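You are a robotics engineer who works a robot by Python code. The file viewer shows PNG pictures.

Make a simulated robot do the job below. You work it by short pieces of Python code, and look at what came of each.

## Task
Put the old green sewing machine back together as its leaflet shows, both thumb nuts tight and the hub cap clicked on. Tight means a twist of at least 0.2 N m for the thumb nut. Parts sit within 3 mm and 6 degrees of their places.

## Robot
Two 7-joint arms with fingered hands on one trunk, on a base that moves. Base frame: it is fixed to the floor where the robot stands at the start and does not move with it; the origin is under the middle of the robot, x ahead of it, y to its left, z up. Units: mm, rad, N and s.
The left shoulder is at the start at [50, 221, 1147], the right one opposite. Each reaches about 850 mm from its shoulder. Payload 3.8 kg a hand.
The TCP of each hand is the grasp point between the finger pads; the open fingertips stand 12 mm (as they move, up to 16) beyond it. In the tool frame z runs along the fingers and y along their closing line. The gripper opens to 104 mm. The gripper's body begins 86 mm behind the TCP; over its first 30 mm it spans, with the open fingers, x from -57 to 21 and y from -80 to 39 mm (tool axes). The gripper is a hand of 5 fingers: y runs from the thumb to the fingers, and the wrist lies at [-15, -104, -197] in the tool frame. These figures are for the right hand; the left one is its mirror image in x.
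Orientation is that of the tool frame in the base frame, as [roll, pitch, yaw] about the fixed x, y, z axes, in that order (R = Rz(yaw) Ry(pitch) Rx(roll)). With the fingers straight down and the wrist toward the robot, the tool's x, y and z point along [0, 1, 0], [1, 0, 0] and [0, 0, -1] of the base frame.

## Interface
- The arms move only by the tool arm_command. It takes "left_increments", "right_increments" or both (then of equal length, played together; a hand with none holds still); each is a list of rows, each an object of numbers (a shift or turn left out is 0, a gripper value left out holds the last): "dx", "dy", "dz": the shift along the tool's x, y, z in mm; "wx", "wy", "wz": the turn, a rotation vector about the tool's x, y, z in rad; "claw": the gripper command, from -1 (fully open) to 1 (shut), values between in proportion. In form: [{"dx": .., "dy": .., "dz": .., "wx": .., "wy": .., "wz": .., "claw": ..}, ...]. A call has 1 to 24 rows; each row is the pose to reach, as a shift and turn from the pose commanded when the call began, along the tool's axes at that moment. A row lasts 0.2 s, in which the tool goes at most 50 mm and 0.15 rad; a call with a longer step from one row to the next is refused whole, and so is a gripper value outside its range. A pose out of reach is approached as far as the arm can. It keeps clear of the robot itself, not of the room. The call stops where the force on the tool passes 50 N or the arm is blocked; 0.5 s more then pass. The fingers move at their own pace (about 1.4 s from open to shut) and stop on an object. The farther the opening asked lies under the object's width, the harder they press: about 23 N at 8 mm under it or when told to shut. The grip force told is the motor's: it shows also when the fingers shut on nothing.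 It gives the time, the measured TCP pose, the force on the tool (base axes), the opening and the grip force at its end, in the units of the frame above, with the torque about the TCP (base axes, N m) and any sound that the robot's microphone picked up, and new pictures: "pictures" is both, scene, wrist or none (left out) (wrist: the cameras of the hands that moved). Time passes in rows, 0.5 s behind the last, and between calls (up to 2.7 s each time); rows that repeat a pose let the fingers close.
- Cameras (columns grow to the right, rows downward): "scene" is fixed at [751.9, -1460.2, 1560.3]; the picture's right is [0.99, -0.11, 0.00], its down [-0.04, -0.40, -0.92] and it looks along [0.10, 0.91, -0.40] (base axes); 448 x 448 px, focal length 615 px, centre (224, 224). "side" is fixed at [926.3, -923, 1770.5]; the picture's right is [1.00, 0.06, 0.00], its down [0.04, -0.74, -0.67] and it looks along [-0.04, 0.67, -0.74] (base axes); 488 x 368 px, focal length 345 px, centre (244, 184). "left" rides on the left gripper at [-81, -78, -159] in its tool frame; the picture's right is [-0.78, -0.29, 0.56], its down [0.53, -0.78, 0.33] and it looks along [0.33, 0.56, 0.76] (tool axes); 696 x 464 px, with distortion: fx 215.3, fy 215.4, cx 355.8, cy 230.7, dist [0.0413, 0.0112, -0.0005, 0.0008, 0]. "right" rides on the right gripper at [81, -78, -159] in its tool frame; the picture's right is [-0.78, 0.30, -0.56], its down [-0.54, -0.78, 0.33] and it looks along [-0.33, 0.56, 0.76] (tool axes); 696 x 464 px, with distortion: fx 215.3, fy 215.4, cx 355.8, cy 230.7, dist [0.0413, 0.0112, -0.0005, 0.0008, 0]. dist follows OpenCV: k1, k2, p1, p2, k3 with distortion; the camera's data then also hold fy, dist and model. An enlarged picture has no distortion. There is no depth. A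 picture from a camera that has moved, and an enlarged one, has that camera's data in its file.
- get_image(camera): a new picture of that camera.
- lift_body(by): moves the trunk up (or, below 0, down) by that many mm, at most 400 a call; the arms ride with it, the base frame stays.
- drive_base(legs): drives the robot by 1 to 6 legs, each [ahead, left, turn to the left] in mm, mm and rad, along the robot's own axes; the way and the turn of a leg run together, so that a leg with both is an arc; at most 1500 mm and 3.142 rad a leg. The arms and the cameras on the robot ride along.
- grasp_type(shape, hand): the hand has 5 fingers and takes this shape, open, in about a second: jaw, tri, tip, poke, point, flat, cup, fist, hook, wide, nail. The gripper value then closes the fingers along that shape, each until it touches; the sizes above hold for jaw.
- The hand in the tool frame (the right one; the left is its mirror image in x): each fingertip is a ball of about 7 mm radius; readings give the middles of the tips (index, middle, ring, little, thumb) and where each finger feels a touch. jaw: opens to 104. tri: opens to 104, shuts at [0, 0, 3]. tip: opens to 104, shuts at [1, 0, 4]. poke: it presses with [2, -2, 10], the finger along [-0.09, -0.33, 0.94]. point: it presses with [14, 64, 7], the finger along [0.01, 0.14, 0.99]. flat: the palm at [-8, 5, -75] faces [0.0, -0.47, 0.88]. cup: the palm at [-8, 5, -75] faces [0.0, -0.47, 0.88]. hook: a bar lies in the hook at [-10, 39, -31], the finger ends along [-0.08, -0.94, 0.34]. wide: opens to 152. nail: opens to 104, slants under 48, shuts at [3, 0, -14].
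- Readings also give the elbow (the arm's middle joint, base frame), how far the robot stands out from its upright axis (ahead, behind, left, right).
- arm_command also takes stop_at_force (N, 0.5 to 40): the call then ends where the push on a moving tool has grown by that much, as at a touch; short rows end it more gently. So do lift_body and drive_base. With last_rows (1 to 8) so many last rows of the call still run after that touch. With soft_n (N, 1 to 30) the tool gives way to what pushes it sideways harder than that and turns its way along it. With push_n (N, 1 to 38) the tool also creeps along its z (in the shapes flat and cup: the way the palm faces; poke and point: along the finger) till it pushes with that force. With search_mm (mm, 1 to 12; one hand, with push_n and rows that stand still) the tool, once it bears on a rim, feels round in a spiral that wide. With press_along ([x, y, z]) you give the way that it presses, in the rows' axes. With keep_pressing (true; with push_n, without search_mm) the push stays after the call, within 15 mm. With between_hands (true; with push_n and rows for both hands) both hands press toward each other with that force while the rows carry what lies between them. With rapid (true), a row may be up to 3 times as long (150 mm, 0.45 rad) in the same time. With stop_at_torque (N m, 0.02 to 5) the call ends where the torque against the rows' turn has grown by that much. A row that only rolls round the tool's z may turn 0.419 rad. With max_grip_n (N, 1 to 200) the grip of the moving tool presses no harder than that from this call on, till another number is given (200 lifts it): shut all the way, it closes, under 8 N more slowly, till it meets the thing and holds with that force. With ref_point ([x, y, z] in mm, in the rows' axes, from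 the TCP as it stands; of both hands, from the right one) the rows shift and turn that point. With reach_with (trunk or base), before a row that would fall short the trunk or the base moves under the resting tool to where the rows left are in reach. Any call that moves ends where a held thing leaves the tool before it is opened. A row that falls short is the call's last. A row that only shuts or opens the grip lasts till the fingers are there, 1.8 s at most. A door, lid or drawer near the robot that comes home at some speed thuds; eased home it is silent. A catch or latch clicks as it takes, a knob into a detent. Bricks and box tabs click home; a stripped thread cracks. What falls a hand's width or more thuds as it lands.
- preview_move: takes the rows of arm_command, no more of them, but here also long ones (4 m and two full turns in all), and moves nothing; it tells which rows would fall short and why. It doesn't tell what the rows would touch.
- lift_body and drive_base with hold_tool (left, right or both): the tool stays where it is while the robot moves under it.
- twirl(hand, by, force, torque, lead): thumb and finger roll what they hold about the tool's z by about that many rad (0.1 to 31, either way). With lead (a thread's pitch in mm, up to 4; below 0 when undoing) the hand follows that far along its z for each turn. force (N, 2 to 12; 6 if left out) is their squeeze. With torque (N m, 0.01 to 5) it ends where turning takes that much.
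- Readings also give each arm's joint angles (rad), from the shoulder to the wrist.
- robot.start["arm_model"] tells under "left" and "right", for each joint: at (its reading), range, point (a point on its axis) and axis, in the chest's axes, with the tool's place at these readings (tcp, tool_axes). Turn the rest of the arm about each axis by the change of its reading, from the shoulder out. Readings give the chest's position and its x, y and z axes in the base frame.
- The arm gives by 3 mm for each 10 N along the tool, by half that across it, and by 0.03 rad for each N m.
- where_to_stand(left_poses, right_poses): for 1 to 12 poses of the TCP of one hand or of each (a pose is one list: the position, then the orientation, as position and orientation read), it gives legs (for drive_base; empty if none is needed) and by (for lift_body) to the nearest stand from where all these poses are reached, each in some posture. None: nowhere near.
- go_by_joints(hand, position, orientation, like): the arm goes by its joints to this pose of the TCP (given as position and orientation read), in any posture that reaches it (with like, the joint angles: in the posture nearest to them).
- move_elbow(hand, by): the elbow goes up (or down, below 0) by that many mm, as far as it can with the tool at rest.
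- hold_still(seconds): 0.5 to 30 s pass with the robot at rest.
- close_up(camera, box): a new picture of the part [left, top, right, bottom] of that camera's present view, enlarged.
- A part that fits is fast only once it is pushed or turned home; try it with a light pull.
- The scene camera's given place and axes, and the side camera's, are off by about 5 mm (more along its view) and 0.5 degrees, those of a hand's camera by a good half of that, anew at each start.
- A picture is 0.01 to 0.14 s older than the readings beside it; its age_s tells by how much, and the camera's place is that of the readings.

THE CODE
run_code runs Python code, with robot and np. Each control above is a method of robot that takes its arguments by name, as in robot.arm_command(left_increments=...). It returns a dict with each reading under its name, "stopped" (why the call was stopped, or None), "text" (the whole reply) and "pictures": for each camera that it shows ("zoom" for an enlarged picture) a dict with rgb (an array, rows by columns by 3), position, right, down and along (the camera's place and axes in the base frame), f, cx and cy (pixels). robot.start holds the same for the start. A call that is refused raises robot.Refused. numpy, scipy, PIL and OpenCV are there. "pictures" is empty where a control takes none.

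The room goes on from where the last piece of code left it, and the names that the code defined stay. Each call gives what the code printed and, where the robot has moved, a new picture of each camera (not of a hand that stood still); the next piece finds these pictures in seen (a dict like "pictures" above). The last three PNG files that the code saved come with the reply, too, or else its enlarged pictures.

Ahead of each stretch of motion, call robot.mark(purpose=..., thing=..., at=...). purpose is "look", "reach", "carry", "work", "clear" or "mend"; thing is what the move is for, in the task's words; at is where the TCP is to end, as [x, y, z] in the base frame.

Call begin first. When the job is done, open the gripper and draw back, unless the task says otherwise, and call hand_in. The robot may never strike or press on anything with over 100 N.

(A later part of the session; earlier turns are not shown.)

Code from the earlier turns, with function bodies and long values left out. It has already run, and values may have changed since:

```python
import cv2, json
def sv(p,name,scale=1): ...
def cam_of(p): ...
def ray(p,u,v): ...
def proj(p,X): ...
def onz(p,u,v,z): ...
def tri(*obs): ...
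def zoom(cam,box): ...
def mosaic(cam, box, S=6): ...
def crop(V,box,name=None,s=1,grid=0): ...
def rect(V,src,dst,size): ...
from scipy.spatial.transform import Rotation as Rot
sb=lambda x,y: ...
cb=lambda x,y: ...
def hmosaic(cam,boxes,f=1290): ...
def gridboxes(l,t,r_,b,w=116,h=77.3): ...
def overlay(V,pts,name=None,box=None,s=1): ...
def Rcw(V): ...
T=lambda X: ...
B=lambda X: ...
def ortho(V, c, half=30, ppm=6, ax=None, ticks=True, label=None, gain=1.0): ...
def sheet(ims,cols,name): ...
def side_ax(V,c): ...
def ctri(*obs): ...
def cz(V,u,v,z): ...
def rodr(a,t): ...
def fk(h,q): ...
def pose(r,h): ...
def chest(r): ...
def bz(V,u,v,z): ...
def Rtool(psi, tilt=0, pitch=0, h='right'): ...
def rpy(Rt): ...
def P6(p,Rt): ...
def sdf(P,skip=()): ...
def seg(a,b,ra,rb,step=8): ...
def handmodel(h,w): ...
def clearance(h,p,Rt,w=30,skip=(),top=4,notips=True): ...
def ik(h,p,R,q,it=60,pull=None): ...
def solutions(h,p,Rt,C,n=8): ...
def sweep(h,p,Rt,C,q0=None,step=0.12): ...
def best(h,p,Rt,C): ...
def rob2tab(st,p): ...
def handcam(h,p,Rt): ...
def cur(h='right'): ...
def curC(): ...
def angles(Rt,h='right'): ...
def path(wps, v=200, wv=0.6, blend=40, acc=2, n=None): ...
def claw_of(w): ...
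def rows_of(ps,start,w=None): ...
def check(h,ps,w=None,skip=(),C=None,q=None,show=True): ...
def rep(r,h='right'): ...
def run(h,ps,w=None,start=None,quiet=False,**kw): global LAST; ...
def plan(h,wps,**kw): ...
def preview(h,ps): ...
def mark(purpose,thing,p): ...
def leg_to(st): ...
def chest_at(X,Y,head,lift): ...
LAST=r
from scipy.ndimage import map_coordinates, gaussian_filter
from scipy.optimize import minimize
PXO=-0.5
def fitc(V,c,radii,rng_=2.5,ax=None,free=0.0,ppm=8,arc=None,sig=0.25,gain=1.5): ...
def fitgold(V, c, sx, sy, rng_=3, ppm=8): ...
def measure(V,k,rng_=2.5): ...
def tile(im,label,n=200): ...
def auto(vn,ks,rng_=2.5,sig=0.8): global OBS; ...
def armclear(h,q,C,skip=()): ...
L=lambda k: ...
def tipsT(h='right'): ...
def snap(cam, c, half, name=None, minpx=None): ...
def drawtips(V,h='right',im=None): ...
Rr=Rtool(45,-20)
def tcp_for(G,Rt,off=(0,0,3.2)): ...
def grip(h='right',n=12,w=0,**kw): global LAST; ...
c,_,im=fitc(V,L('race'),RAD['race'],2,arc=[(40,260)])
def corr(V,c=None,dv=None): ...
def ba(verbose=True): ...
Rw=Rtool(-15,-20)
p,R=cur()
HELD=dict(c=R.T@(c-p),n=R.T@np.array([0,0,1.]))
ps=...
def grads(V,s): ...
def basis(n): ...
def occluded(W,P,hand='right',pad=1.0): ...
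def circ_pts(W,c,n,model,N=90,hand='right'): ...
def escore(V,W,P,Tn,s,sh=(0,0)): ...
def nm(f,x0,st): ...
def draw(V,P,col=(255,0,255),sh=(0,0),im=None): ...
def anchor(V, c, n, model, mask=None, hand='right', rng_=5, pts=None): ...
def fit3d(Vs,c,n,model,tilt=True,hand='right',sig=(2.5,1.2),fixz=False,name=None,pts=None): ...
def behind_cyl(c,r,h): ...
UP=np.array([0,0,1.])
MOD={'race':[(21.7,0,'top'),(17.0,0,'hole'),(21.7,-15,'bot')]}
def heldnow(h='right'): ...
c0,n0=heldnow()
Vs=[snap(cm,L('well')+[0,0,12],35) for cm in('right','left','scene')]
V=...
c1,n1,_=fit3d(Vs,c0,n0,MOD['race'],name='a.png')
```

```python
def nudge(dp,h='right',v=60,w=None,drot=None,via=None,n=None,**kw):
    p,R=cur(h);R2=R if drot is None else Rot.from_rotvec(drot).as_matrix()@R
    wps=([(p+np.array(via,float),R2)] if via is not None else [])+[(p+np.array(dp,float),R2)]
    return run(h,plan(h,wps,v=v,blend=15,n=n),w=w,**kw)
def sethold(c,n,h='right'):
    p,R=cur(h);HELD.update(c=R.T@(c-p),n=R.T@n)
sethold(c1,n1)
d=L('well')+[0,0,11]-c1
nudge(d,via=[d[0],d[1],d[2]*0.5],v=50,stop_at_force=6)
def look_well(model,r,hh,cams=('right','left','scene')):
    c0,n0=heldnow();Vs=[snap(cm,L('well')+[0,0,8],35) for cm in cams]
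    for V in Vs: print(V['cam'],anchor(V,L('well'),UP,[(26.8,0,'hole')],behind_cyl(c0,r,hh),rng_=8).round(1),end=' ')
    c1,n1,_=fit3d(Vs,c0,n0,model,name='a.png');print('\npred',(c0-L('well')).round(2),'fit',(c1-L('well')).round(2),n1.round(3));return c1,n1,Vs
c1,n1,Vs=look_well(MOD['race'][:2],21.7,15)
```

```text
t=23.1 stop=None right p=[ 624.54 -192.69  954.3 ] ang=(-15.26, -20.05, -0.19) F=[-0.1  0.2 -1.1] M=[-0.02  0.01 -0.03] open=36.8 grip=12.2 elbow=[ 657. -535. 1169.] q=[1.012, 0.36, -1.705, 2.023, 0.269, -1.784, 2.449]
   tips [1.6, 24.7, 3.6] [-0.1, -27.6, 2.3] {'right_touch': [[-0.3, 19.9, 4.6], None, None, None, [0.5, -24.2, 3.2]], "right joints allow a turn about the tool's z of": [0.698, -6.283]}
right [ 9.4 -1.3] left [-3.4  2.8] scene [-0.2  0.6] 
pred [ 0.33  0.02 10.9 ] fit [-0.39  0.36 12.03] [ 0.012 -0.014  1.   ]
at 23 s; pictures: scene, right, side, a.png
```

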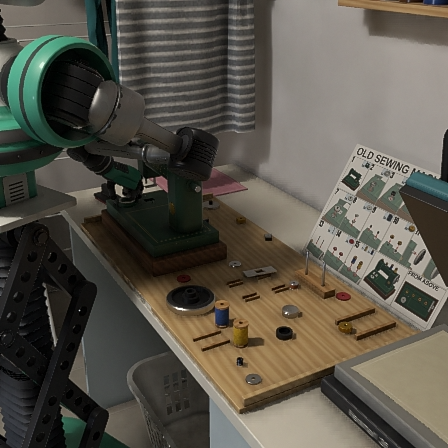

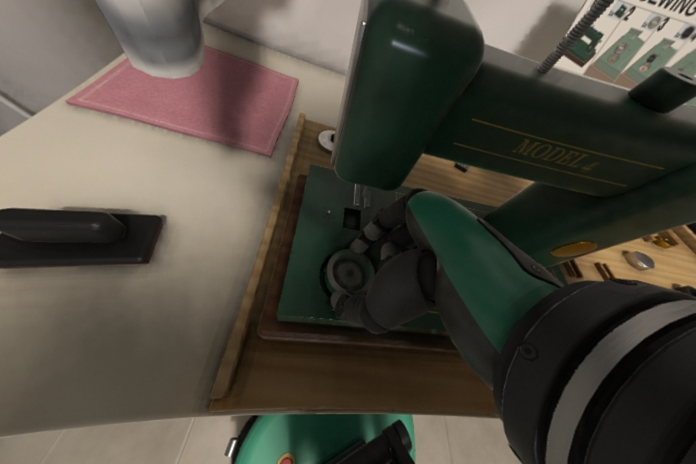

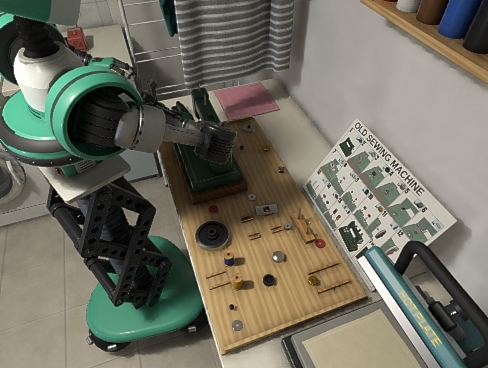

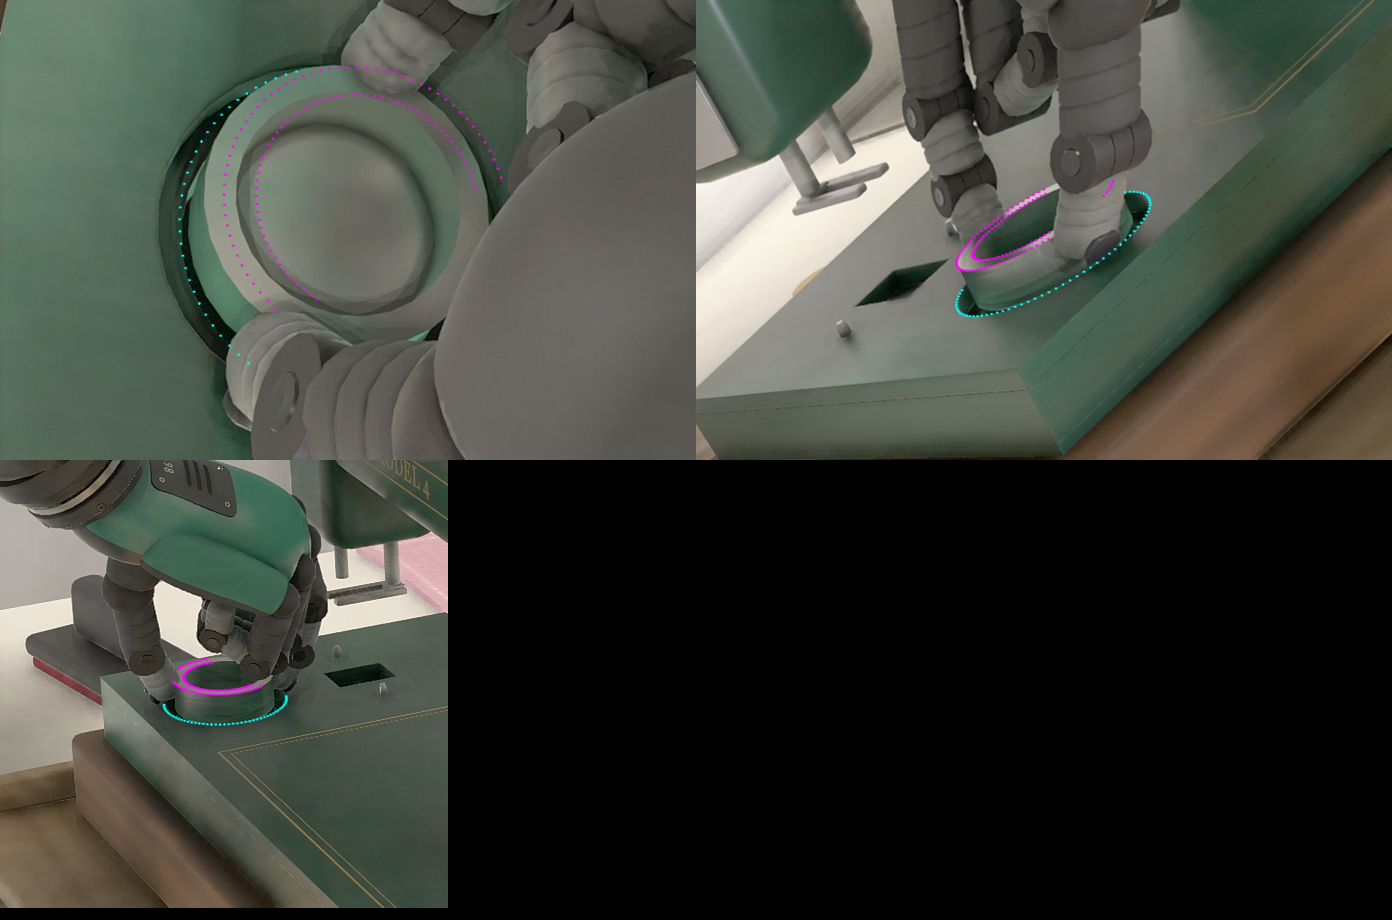

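```python
c0,n0=heldnow()
print(anchor(Vs[0],L('well'),UP,[(26.8,0,'hole')],behind_cyl(c0,21.7,15),rng_=18))
c1,n1,_=fit3d(Vs,c0,n0,MOD['race'][:2],name='a.png');print((c1-L('well')).round(2),n1.round(3))
for sub in([0,1],[0,2],[1,2]):
    c2,n2,_=fit3d([Vs[i] for i in sub],c1,n1,MOD['race'][:2],sig=(1.2,));print(sub,(c2-L('well')).round(2),n2.round(3))
cp,cR=curC();p,R,_,_=fk('right',LAST['right_joint angles']);print(cp+cR@p,angles(cR@R),cur()[0])
```

```text
[19.07371209 -4.40119578]
[-0.22  0.03 12.  ] [ 0.016 -0.011  1.   ]
[0, 1] [-0.1   0.04 11.74] [ 0.005 -0.027  1.   ]
[0, 2] [-0.2   0.05 12.27] [ 0.005 -0.023  1.   ]
[1, 2] [-0.35  0.14 12.02] [ 0.015 -0.011  1.   ]
[ 624.34354174 -191.86969628  953.85908461] (-15.42, -20.09, -0.12) [ 624.539969   -192.68730399  954.3       ]
at 23 s; pictures: a.png
```

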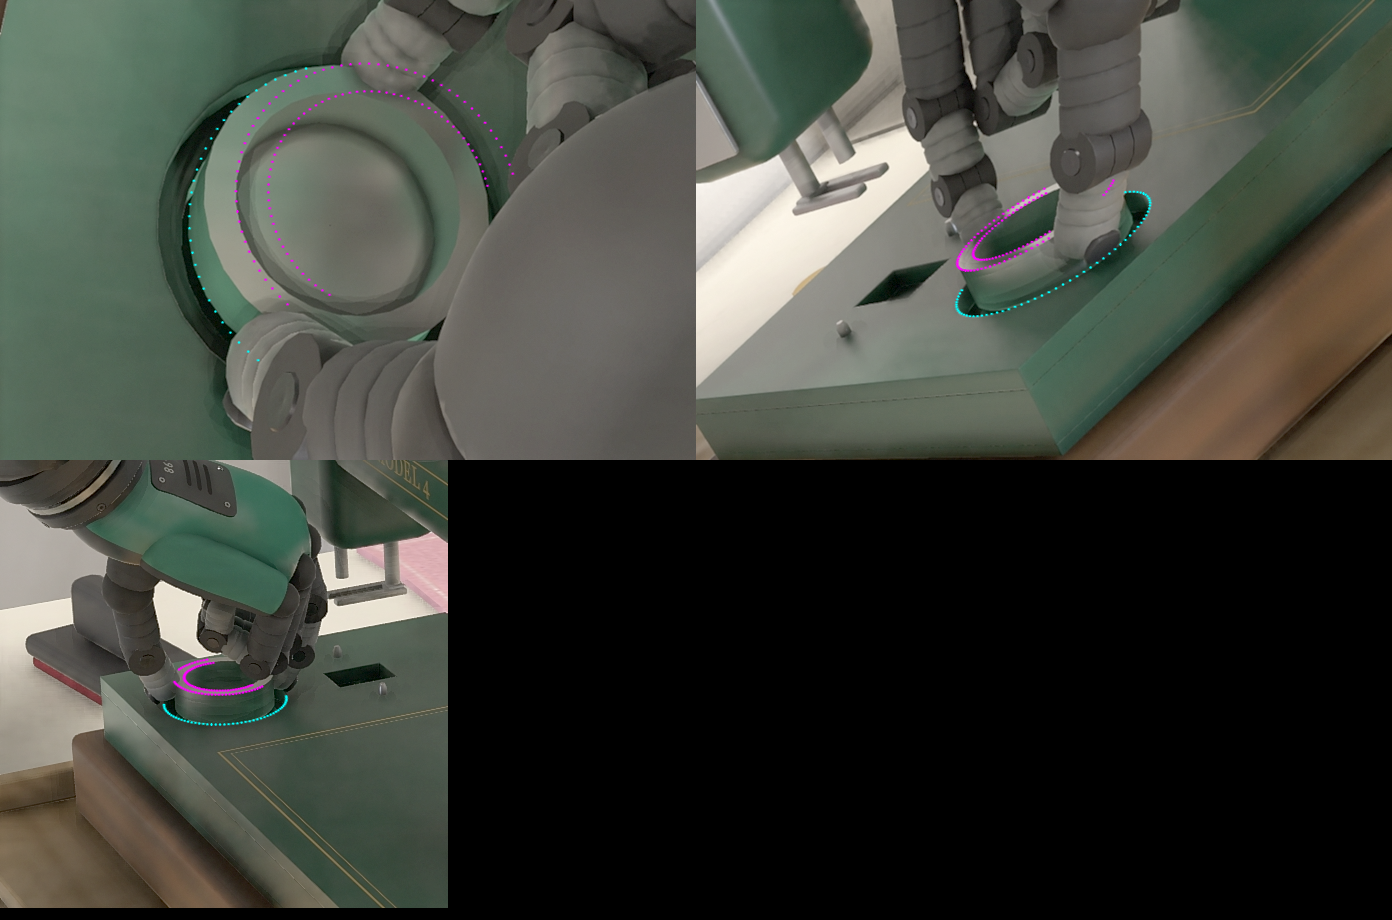

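```python
def anchor(V,c,n,model,mask=None,hand='right',rng_=5,pts=None,s0=(0,0)):
    W=corr(V)
    if pts is None: Q,Tn=circ_pts(W,c,n,model,hand=hand);M=np.array(basis(n));P=c+Q@M;Tn=Tn@M
    else: P,Tn=pts
    if mask is not None: m=mask(W,P);P,Tn=P[m],Tn[m]
    g=np.arange(-rng_,rng_+.1,1.);s0=np.array(max(((x+s0[0],y+s0[1]) for x in g for y in g),key=lambda s:escore(V,W,P,Tn,1.5,s)))
    V['sh']=nm(lambda s:-escore(V,W,P,Tn,1.1,s),s0,[.5,.5]);V['anch']=P;return V['sh']
print(anchor(Vs[0],L('well'),UP,[(26.8,0,'hole')],behind_cyl(c0,21.7,15),rng_=5,s0=(-11,0)))
c1,n1,_=fit3d(Vs,c1,UP,MOD['race'][:2],name='a.png');print((c1-L('well')).round(2),n1.round(3))
for sub in([0,1],[0,2],[1,2]):
    c2,n2,_=fit3d([Vs[i] for i in sub],c1,n1,MOD['race'][:2],sig=(1.2,));print(sub,(c2-L('well')).round(2),n2.round(3))
```

```text
[-11.86826231  -0.40450191]
[-0.1   0.18 12.04] [ 0.006 -0.01   1.   ]
[0, 1] [-0.05  0.16 11.93] [ 0.002 -0.013  1.   ]
[0, 2] [-0.14  0.19 12.17] [-0.004 -0.01   1.   ]
[1, 2] [-0.35  0.14 12.02] [ 0.015 -0.012  1.   ]
at 23 s; pictures: a.png
```

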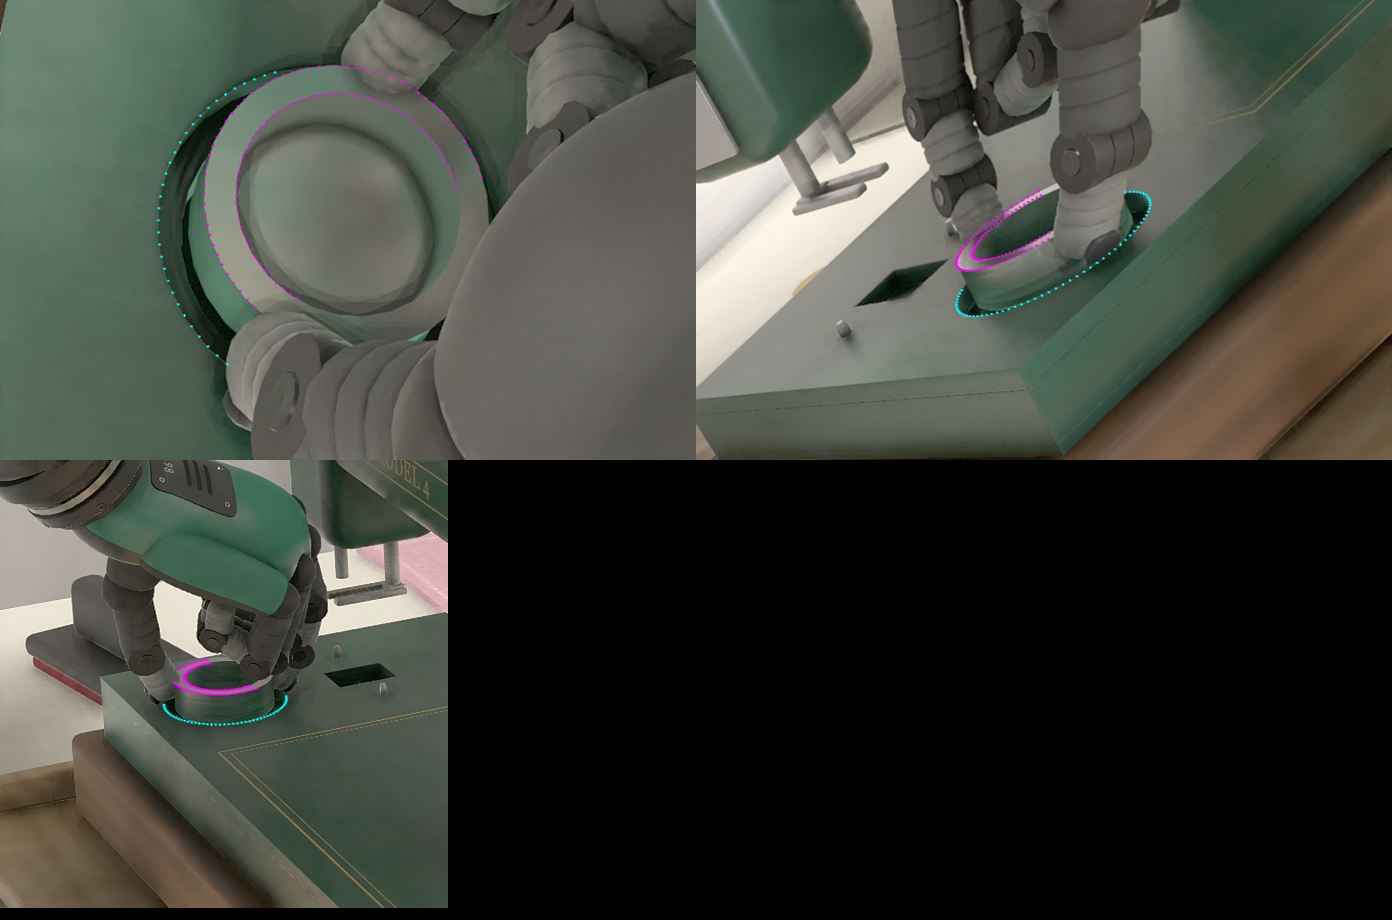

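```python
sethold(c1,n1)
nudge([0.15,-0.3,-6],v=8,stop_at_force=3)
c0,n0=heldnow();Vs=[snap(cm,L('well')+[0,0,8],35) for cm in('right','left','scene')]
for V,s0 in zip(Vs,[(-9,0),(-3,3),(0,0)]): print(anchor(V,L('well'),UP,[(26.8,0,'hole')],behind_cyl(c0,21.7,15),rng_=5,s0=s0))
c1,n1,_=fit3d(Vs,c0,UP,MOD['race'][:2],name='a.png');print((c1-L('well')).round(2),n1.round(3))
```

```text
t=24.4 stop=stopped in row 4 (right hand): the force on the tool changed by as much as was asked; the commanded pose now lies on the row's line, as far along as the tool got right p=[ 625.58 -193.8   954.6 ] ang=(-15.22, -20.05, -0.3) F=[-0.8 -0.1  1.3] M=[ 0.01  0.05 -0.01] open=36.7 grip=12.3 elbow=[ 654. -535. 1170.] q=[1.011, 0.361, -1.703, 2.021, 0.269, -1.778, 2.445]
   tips [1.6, 24.7, 3.6] [-0.1, -27.6, 2.3] {'right_touch': [[0.3, 20.3, 3.9], None, None, None, [-0.8, -22.8, 3.6]], "right joints allow a turn about the tool's z of": [0.698, -6.283], 'stopped in row 4 (right hand)': "the force on the tool changed by as much as was asked; the commanded pose now lies on the row's line, as far along as the tool got"}
[-15.00507988   4.42329247]
[-3.2167211   3.40016108]
[0.82917545 1.27126026]
[ 1.04  0.18 11.43] [ 0.001 -0.016  1.   ]
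at 24 s; pictures: scene, side, a.png
```

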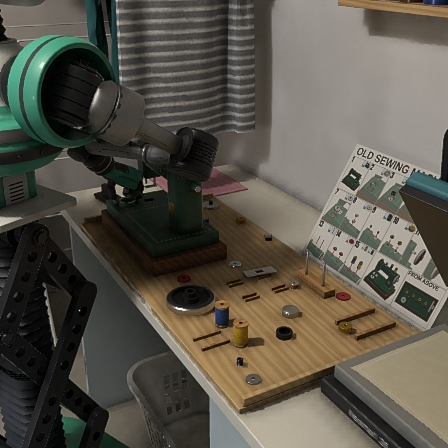

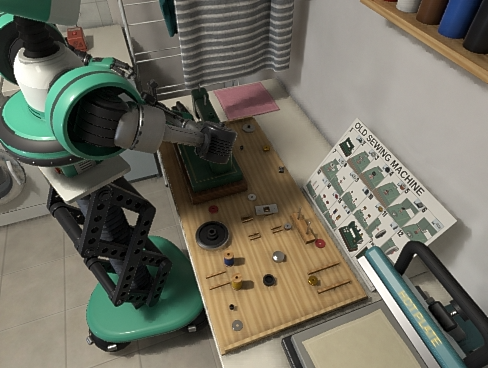

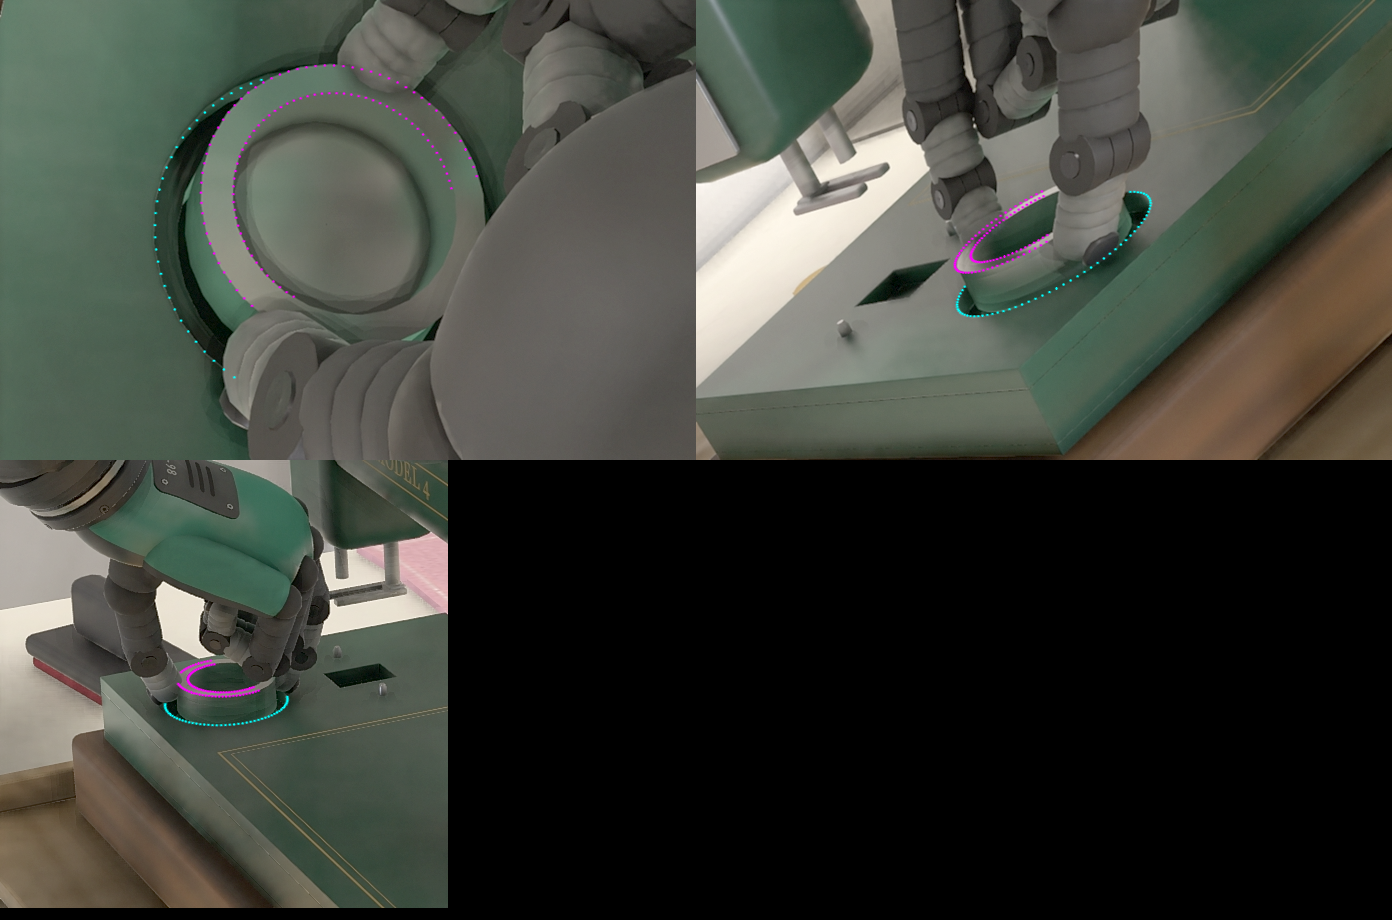

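```python
def step(dp,h='right',n=1,hold=2,**kw):
    p,R=cur(h);ps=[(p+np.array(dp,float)*(i+1)/n,R) for i in range(n)];ps+=[ps[-1]]*hold
    r=run(h,ps,**kw)
    if h+'_mean force' in r: print('   meanF',T(r[h+'_mean force']).round(2))
    return r
step([-1.0,-0.3,-1.0],hold=2)
def look_race():
    c0,n0=heldnow();Vs=[snap(cm,L('well')+[0,0,8],35) for cm in('right','left','scene')]
    for V,s0 in zip(Vs,[(-12,0),(-3,3),(0,0)]): print(anchor(V,L('well'),UP,[(26.8,0,'hole')],behind_cyl(c0,21.7,15),rng_=5,s0=s0))
    c1,n1,_=fit3d(Vs,L('well')+[0,0,11],UP,MOD['race'][:2],name='a.png');print((c1-L('well')).round(2),n1.round(3));return c1,n1,Vs
c1,n1,Vs=look_race()
sv(ortho(Vs[2],L('well')+[0,0,10],45,10,ax=([1,0,0],[0,0,1]),gain=1.8),'b.png')
```

```text
t=25.2 stop=None right p=[ 624.59 -192.82  953.3 ] ang=(-15.22, -20.17, -0.3) F=[ 0.7 -0.5  2. ] M=[0.01 0.08 0.03] open=36.3 grip=11.8 elbow=[ 652. -535. 1167.] q=[1.007, 0.361, -1.703, 2.023, 0.265, -1.78, 2.447]
   tips [1.6, 24.7, 3.6] [1.4, -26.6, 2.9] {'right_mean force': [0.67, -0.08, 2.3], 'right_touch': [[0.7, 21.4, 4.1], None, None, None, [-0.2, -23.8, 4.7]], "right joints allow a turn about the tool's z of": [0.698, -6.283]}
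   meanF [ 0.58 -0.34  2.3 ]
[-3.76322027  2.20093884]
[-3.19475926  3.80554405]
[0.73218724 1.15802642]
[-0.51 -0.06 11.22] [ 0.019 -0.023  1.   ]
at 25 s; pictures: scene, side, a.png, b.png
```

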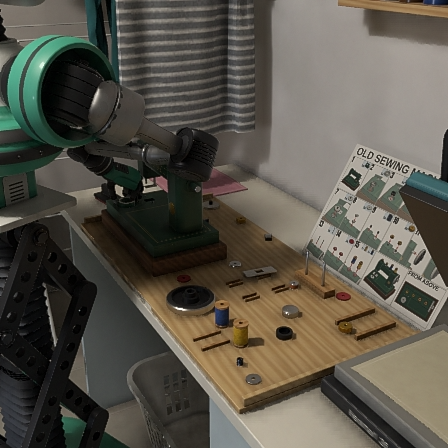

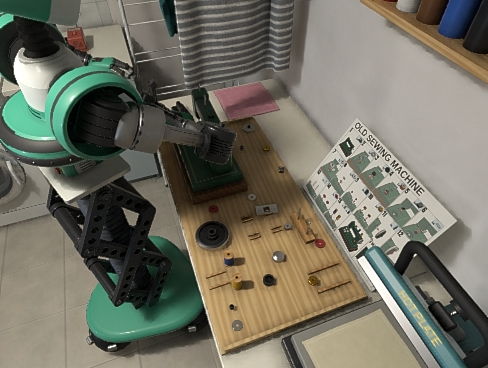

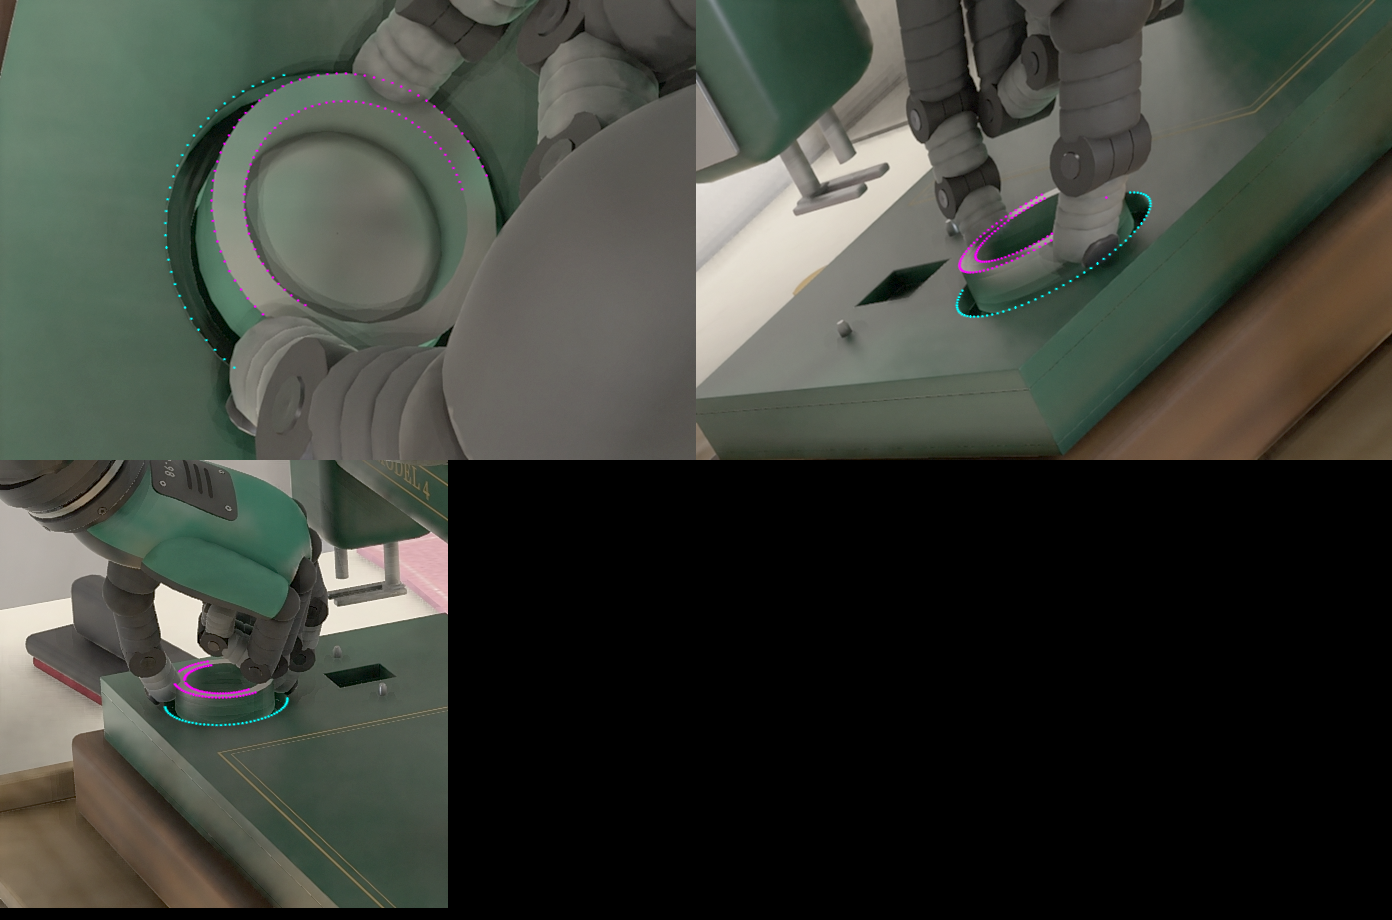

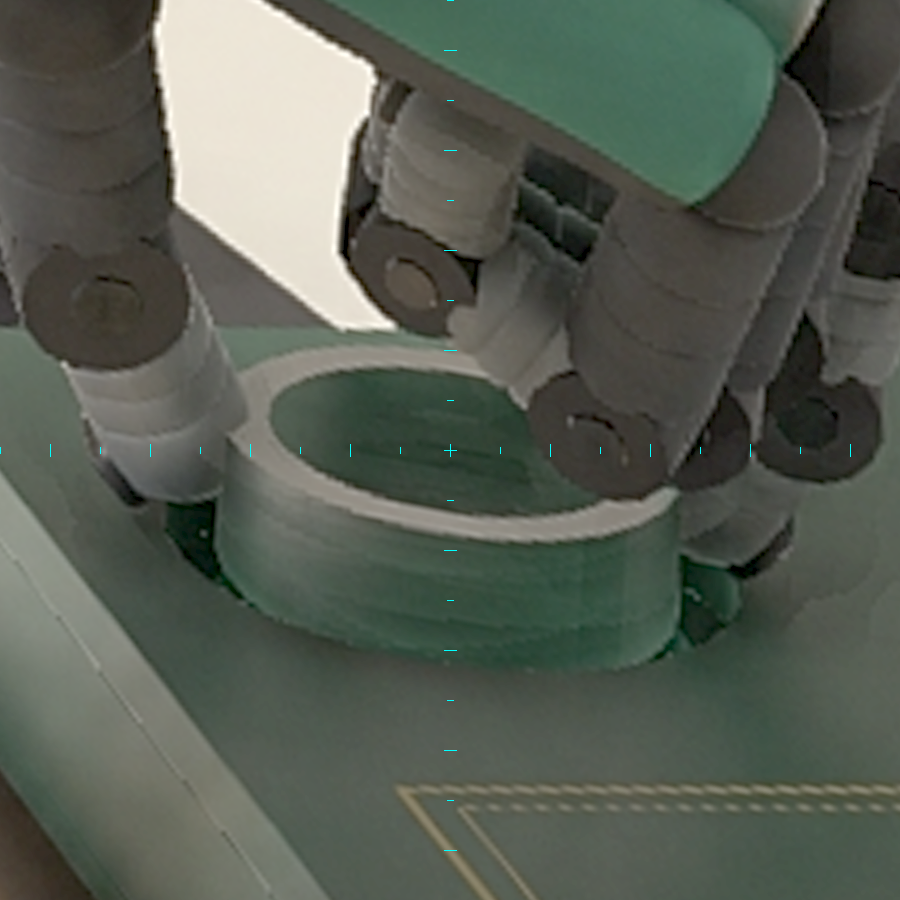

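```python
step([0.5,-0.1,0.6],hold=2)
c1,n1,Vs=look_race()
```

```text
t=25.9 stop=None right p=[ 624.46 -192.87  953.3 ] ang=(-15.22, -20.05, -0.3) F=[0.4 0.2 1.8] M=[-0.01  0.06 -0.01] open=36.3 grip=12.2 elbow=[ 651. -539. 1168.] q=[1.007, 0.361, -1.703, 2.023, 0.265, -1.78, 2.447]
   tips [1.6, 24.7, 3.6] [1.4, -26.6, 2.9] {'right_mean force': [1.2, -0.39, 2.34], 'right_touch': [[0.2, 20.1, 3.6], None, None, None, [0.7, -23.2, 3.9]], "right joints allow a turn about the tool's z of": [0.698, -6.283]}
   meanF [ 0.95 -0.84  2.34]
[-3.35565478  2.42440164]
[-3.25511761  3.75523759]
[0.7325768 1.0456939]
[-0.5  -0.11 11.19] [ 0.018 -0.025  1.   ]
at 26 s; pictures: scene, side, a.png
```

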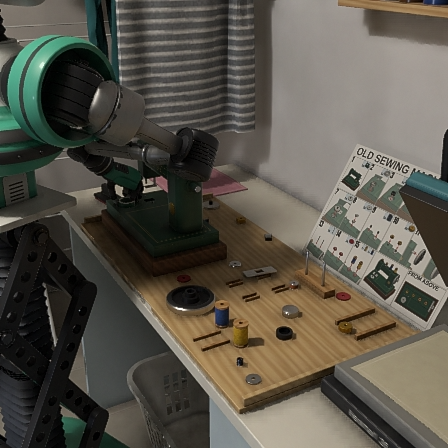

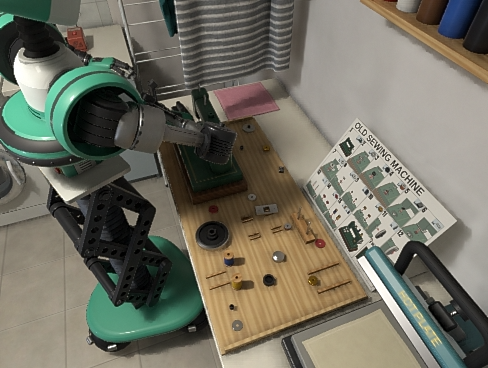

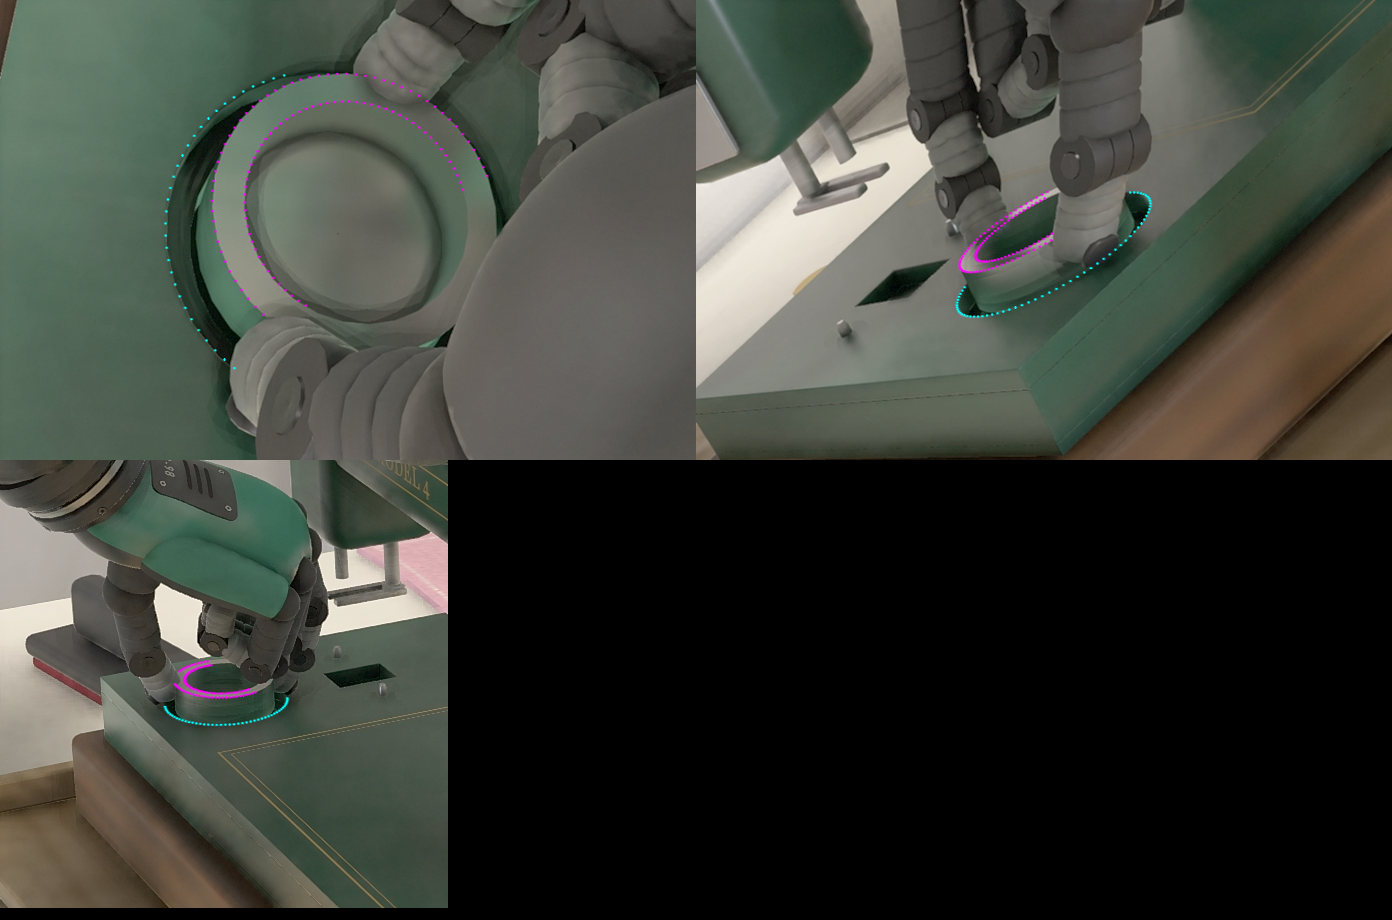

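```python
step([0.2,0,1.1],hold=2)
c1,n1,Vs=look_race()
```

```text
t=26.6 stop=None right p=[ 624.41 -192.74  953.7 ] ang=(-15.26, -20.05, -0.19) F=[-0.2  0.8 -1. ] M=[ 0.01 -0.    0.01] open=36.5 grip=12.0 elbow=[ 653. -537. 1168.] q=[1.007, 0.361, -1.703, 2.025, 0.265, -1.784, 2.445]
   tips [1.6, 24.7, 3.6] [1.4, -27.8, 3.2] {'right_mean force': [0.17, -0.48, -0.55], 'right_touch': [[0.0, 20.3, 4.5], None, None, None, [0.7, -22.4, 3.4]], "right joints allow a turn about the tool's z of": [0.698, -6.283]}
   meanF [-0.04 -0.51 -0.55]
[-2.85693222  2.05944499]
[-3.52643085  3.94400935]
[0.81494786 1.15825141]
[-0.89 -0.3  11.51] [ 0.019 -0.016  1.   ]
at 27 s; pictures: scene, side, a.png
```

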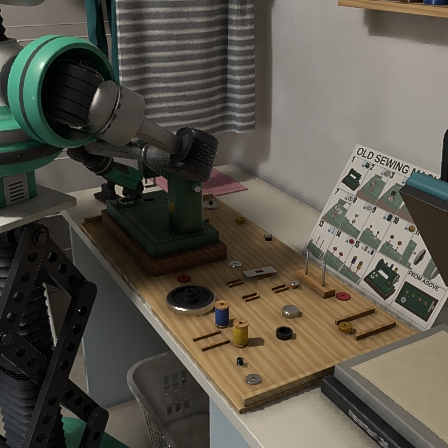

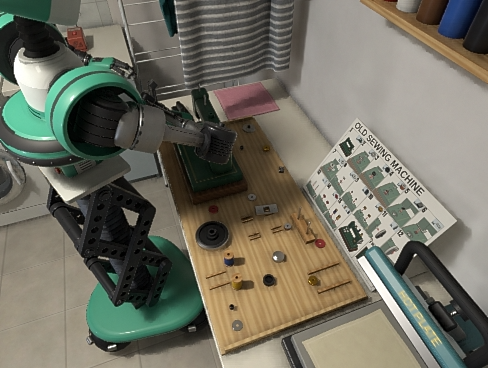

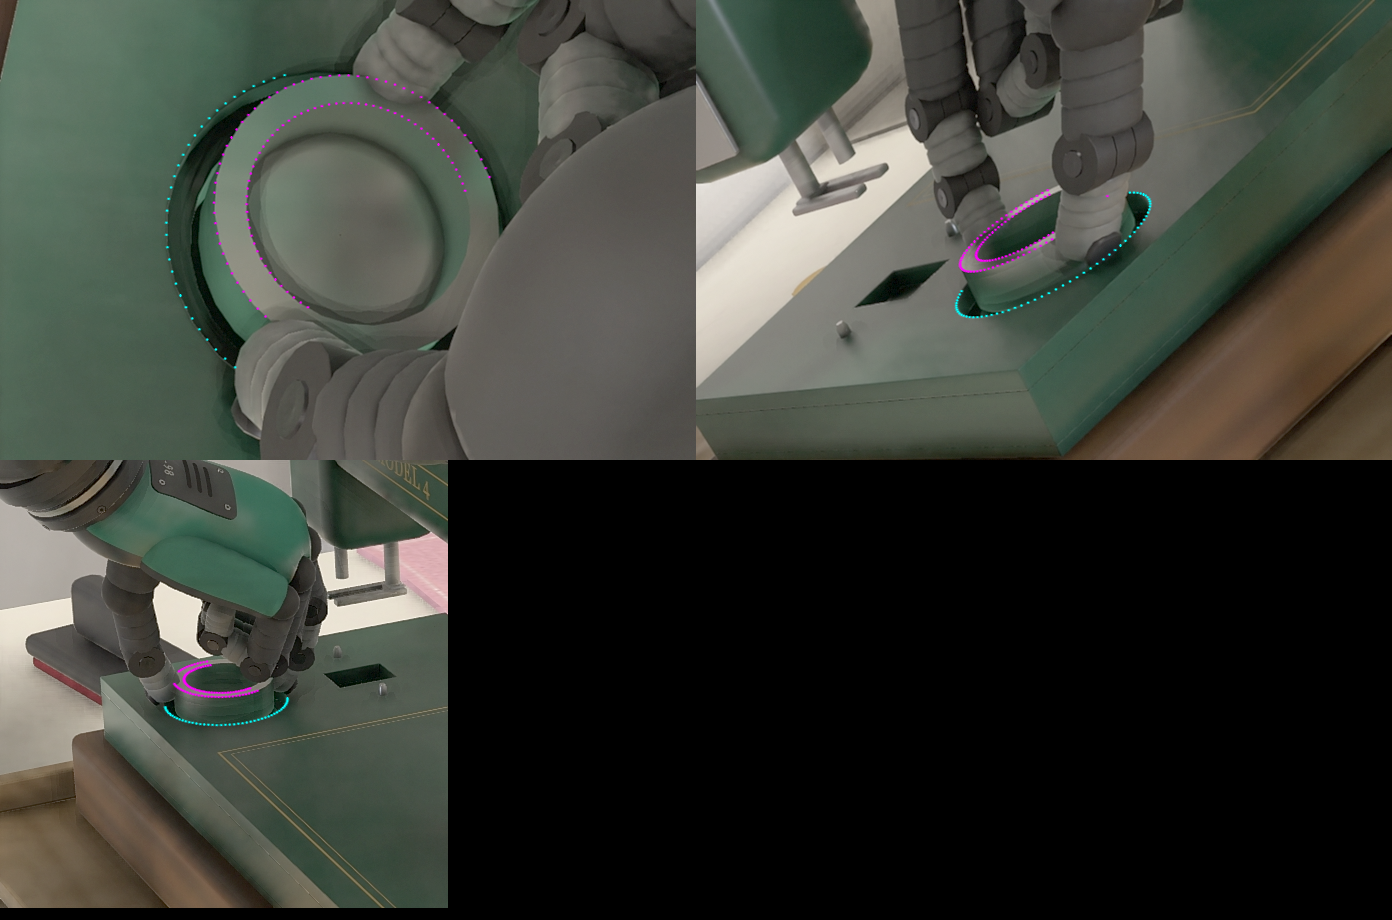

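```python
step([1.0,0.15,0.1],hold=0)
c1,n1,Vs=look_race()
e=(c1-7*n1-L('well'))[:2];print(e)
if np.linalg.norm(e)<0.5:
    mark('clear','steel hook ring',cur()[0])
    grip(w=50,n=12)
    sheet([draw(snap(cm,L('well'),35),[]) for cm in('right','left','scene')],2,'b.png')
```

```text
t=27.3 stop=None right p=[ 626.4  -193.17  954.7 ] ang=(-15.26, -20.05, -0.19) F=[ 0.6 -0.3  0.2] M=[0.01 0.02 0.01] open=36.5 grip=11.8 elbow=[ 651. -537. 1169.] q=[1.009, 0.365, -1.702, 2.025, 0.267, -1.78, 2.443]
   tips [1.6, 24.7, 3.6] [0.4, -27.8, 2.9] {'right_touch': [[0.1, 20.0, 3.4], None, None, None, [0.8, -23.1, 3.6]], "right joints allow a turn about the tool's z of": [0.698, -6.283]}
[-4.69574372 -4.08425798]
[-3.41851001  3.4667371 ]
[0.79440262 0.624209  ]
[ 1.1  -0.49 11.7 ] [ 0.01  -0.023  1.   ]
[ 1.03647133 -0.33563972]
at 27 s; pictures: scene, side, a.png
```

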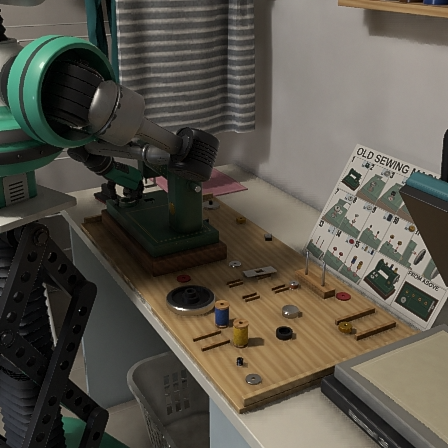

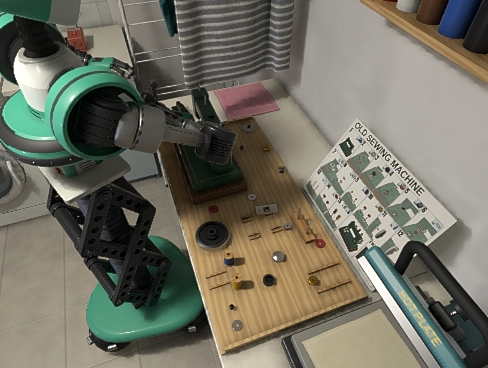

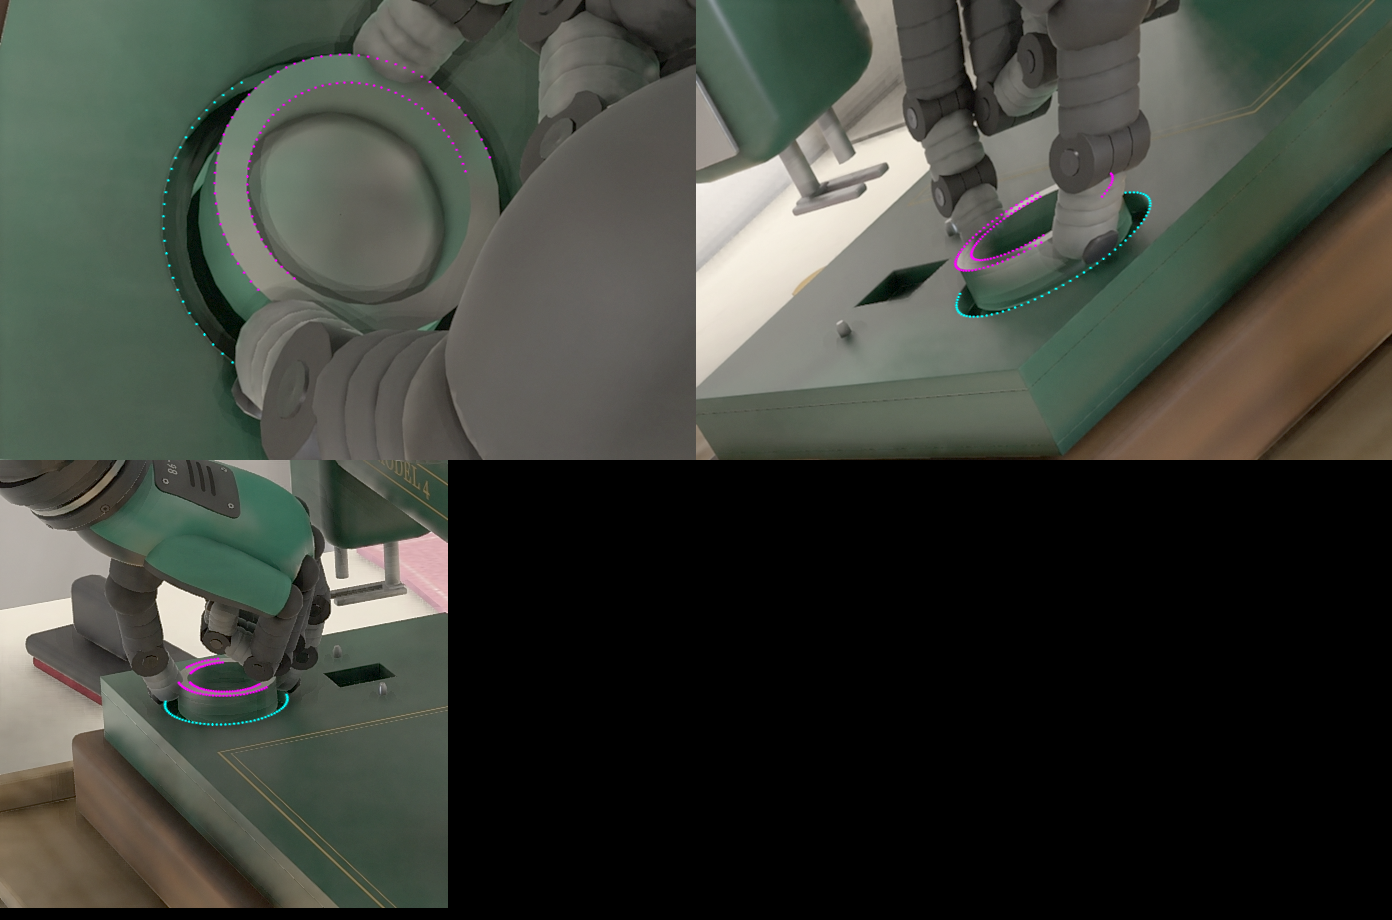

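```python
step([-0.7,0.25,0],hold=0)
c1,n1,Vs=look_race()
e=(c1-10*n1-L('well'))[:2];print(e)
if np.linalg.norm(e)<0.7:
    mark('clear','steel hook ring',cur()[0])
    grip(w=50,n=12)
    sheet([draw(snap(cm,L('well'),35),[]) for cm in('right','left','scene')],2,'b.png')
```

```text
t=27.7 stop=None right p=[ 625.6 -192.5  954.5] ang=(-15.24, -20.05, -0.09) F=[-0.3  0.  -0.2] M=[ 0.01 -0.01  0.  ] open=36.5 grip=12.1 elbow=[ 654. -538. 1168.] q=[1.009, 0.361, -1.702, 2.025, 0.267, -1.784, 2.443]
   tips [1.6, 24.7, 3.6] [0.4, -27.8, 2.9] {'right_touch': [[-0.2, 19.6, 3.4], None, None, None, [1.5, -22.7, 2.8]], "right joints allow a turn about the tool's z of": [0.698, -6.283]}
[-6.74660425 -0.7318109 ]
[-3.72979526  2.93723832]
[0.73236548 0.62483879]
[ 0.83  0.16 12.29] [ 0.001 -0.024  1.   ]
[0.82372775 0.40905721]
at 28 s; pictures: scene, side, a.png
```

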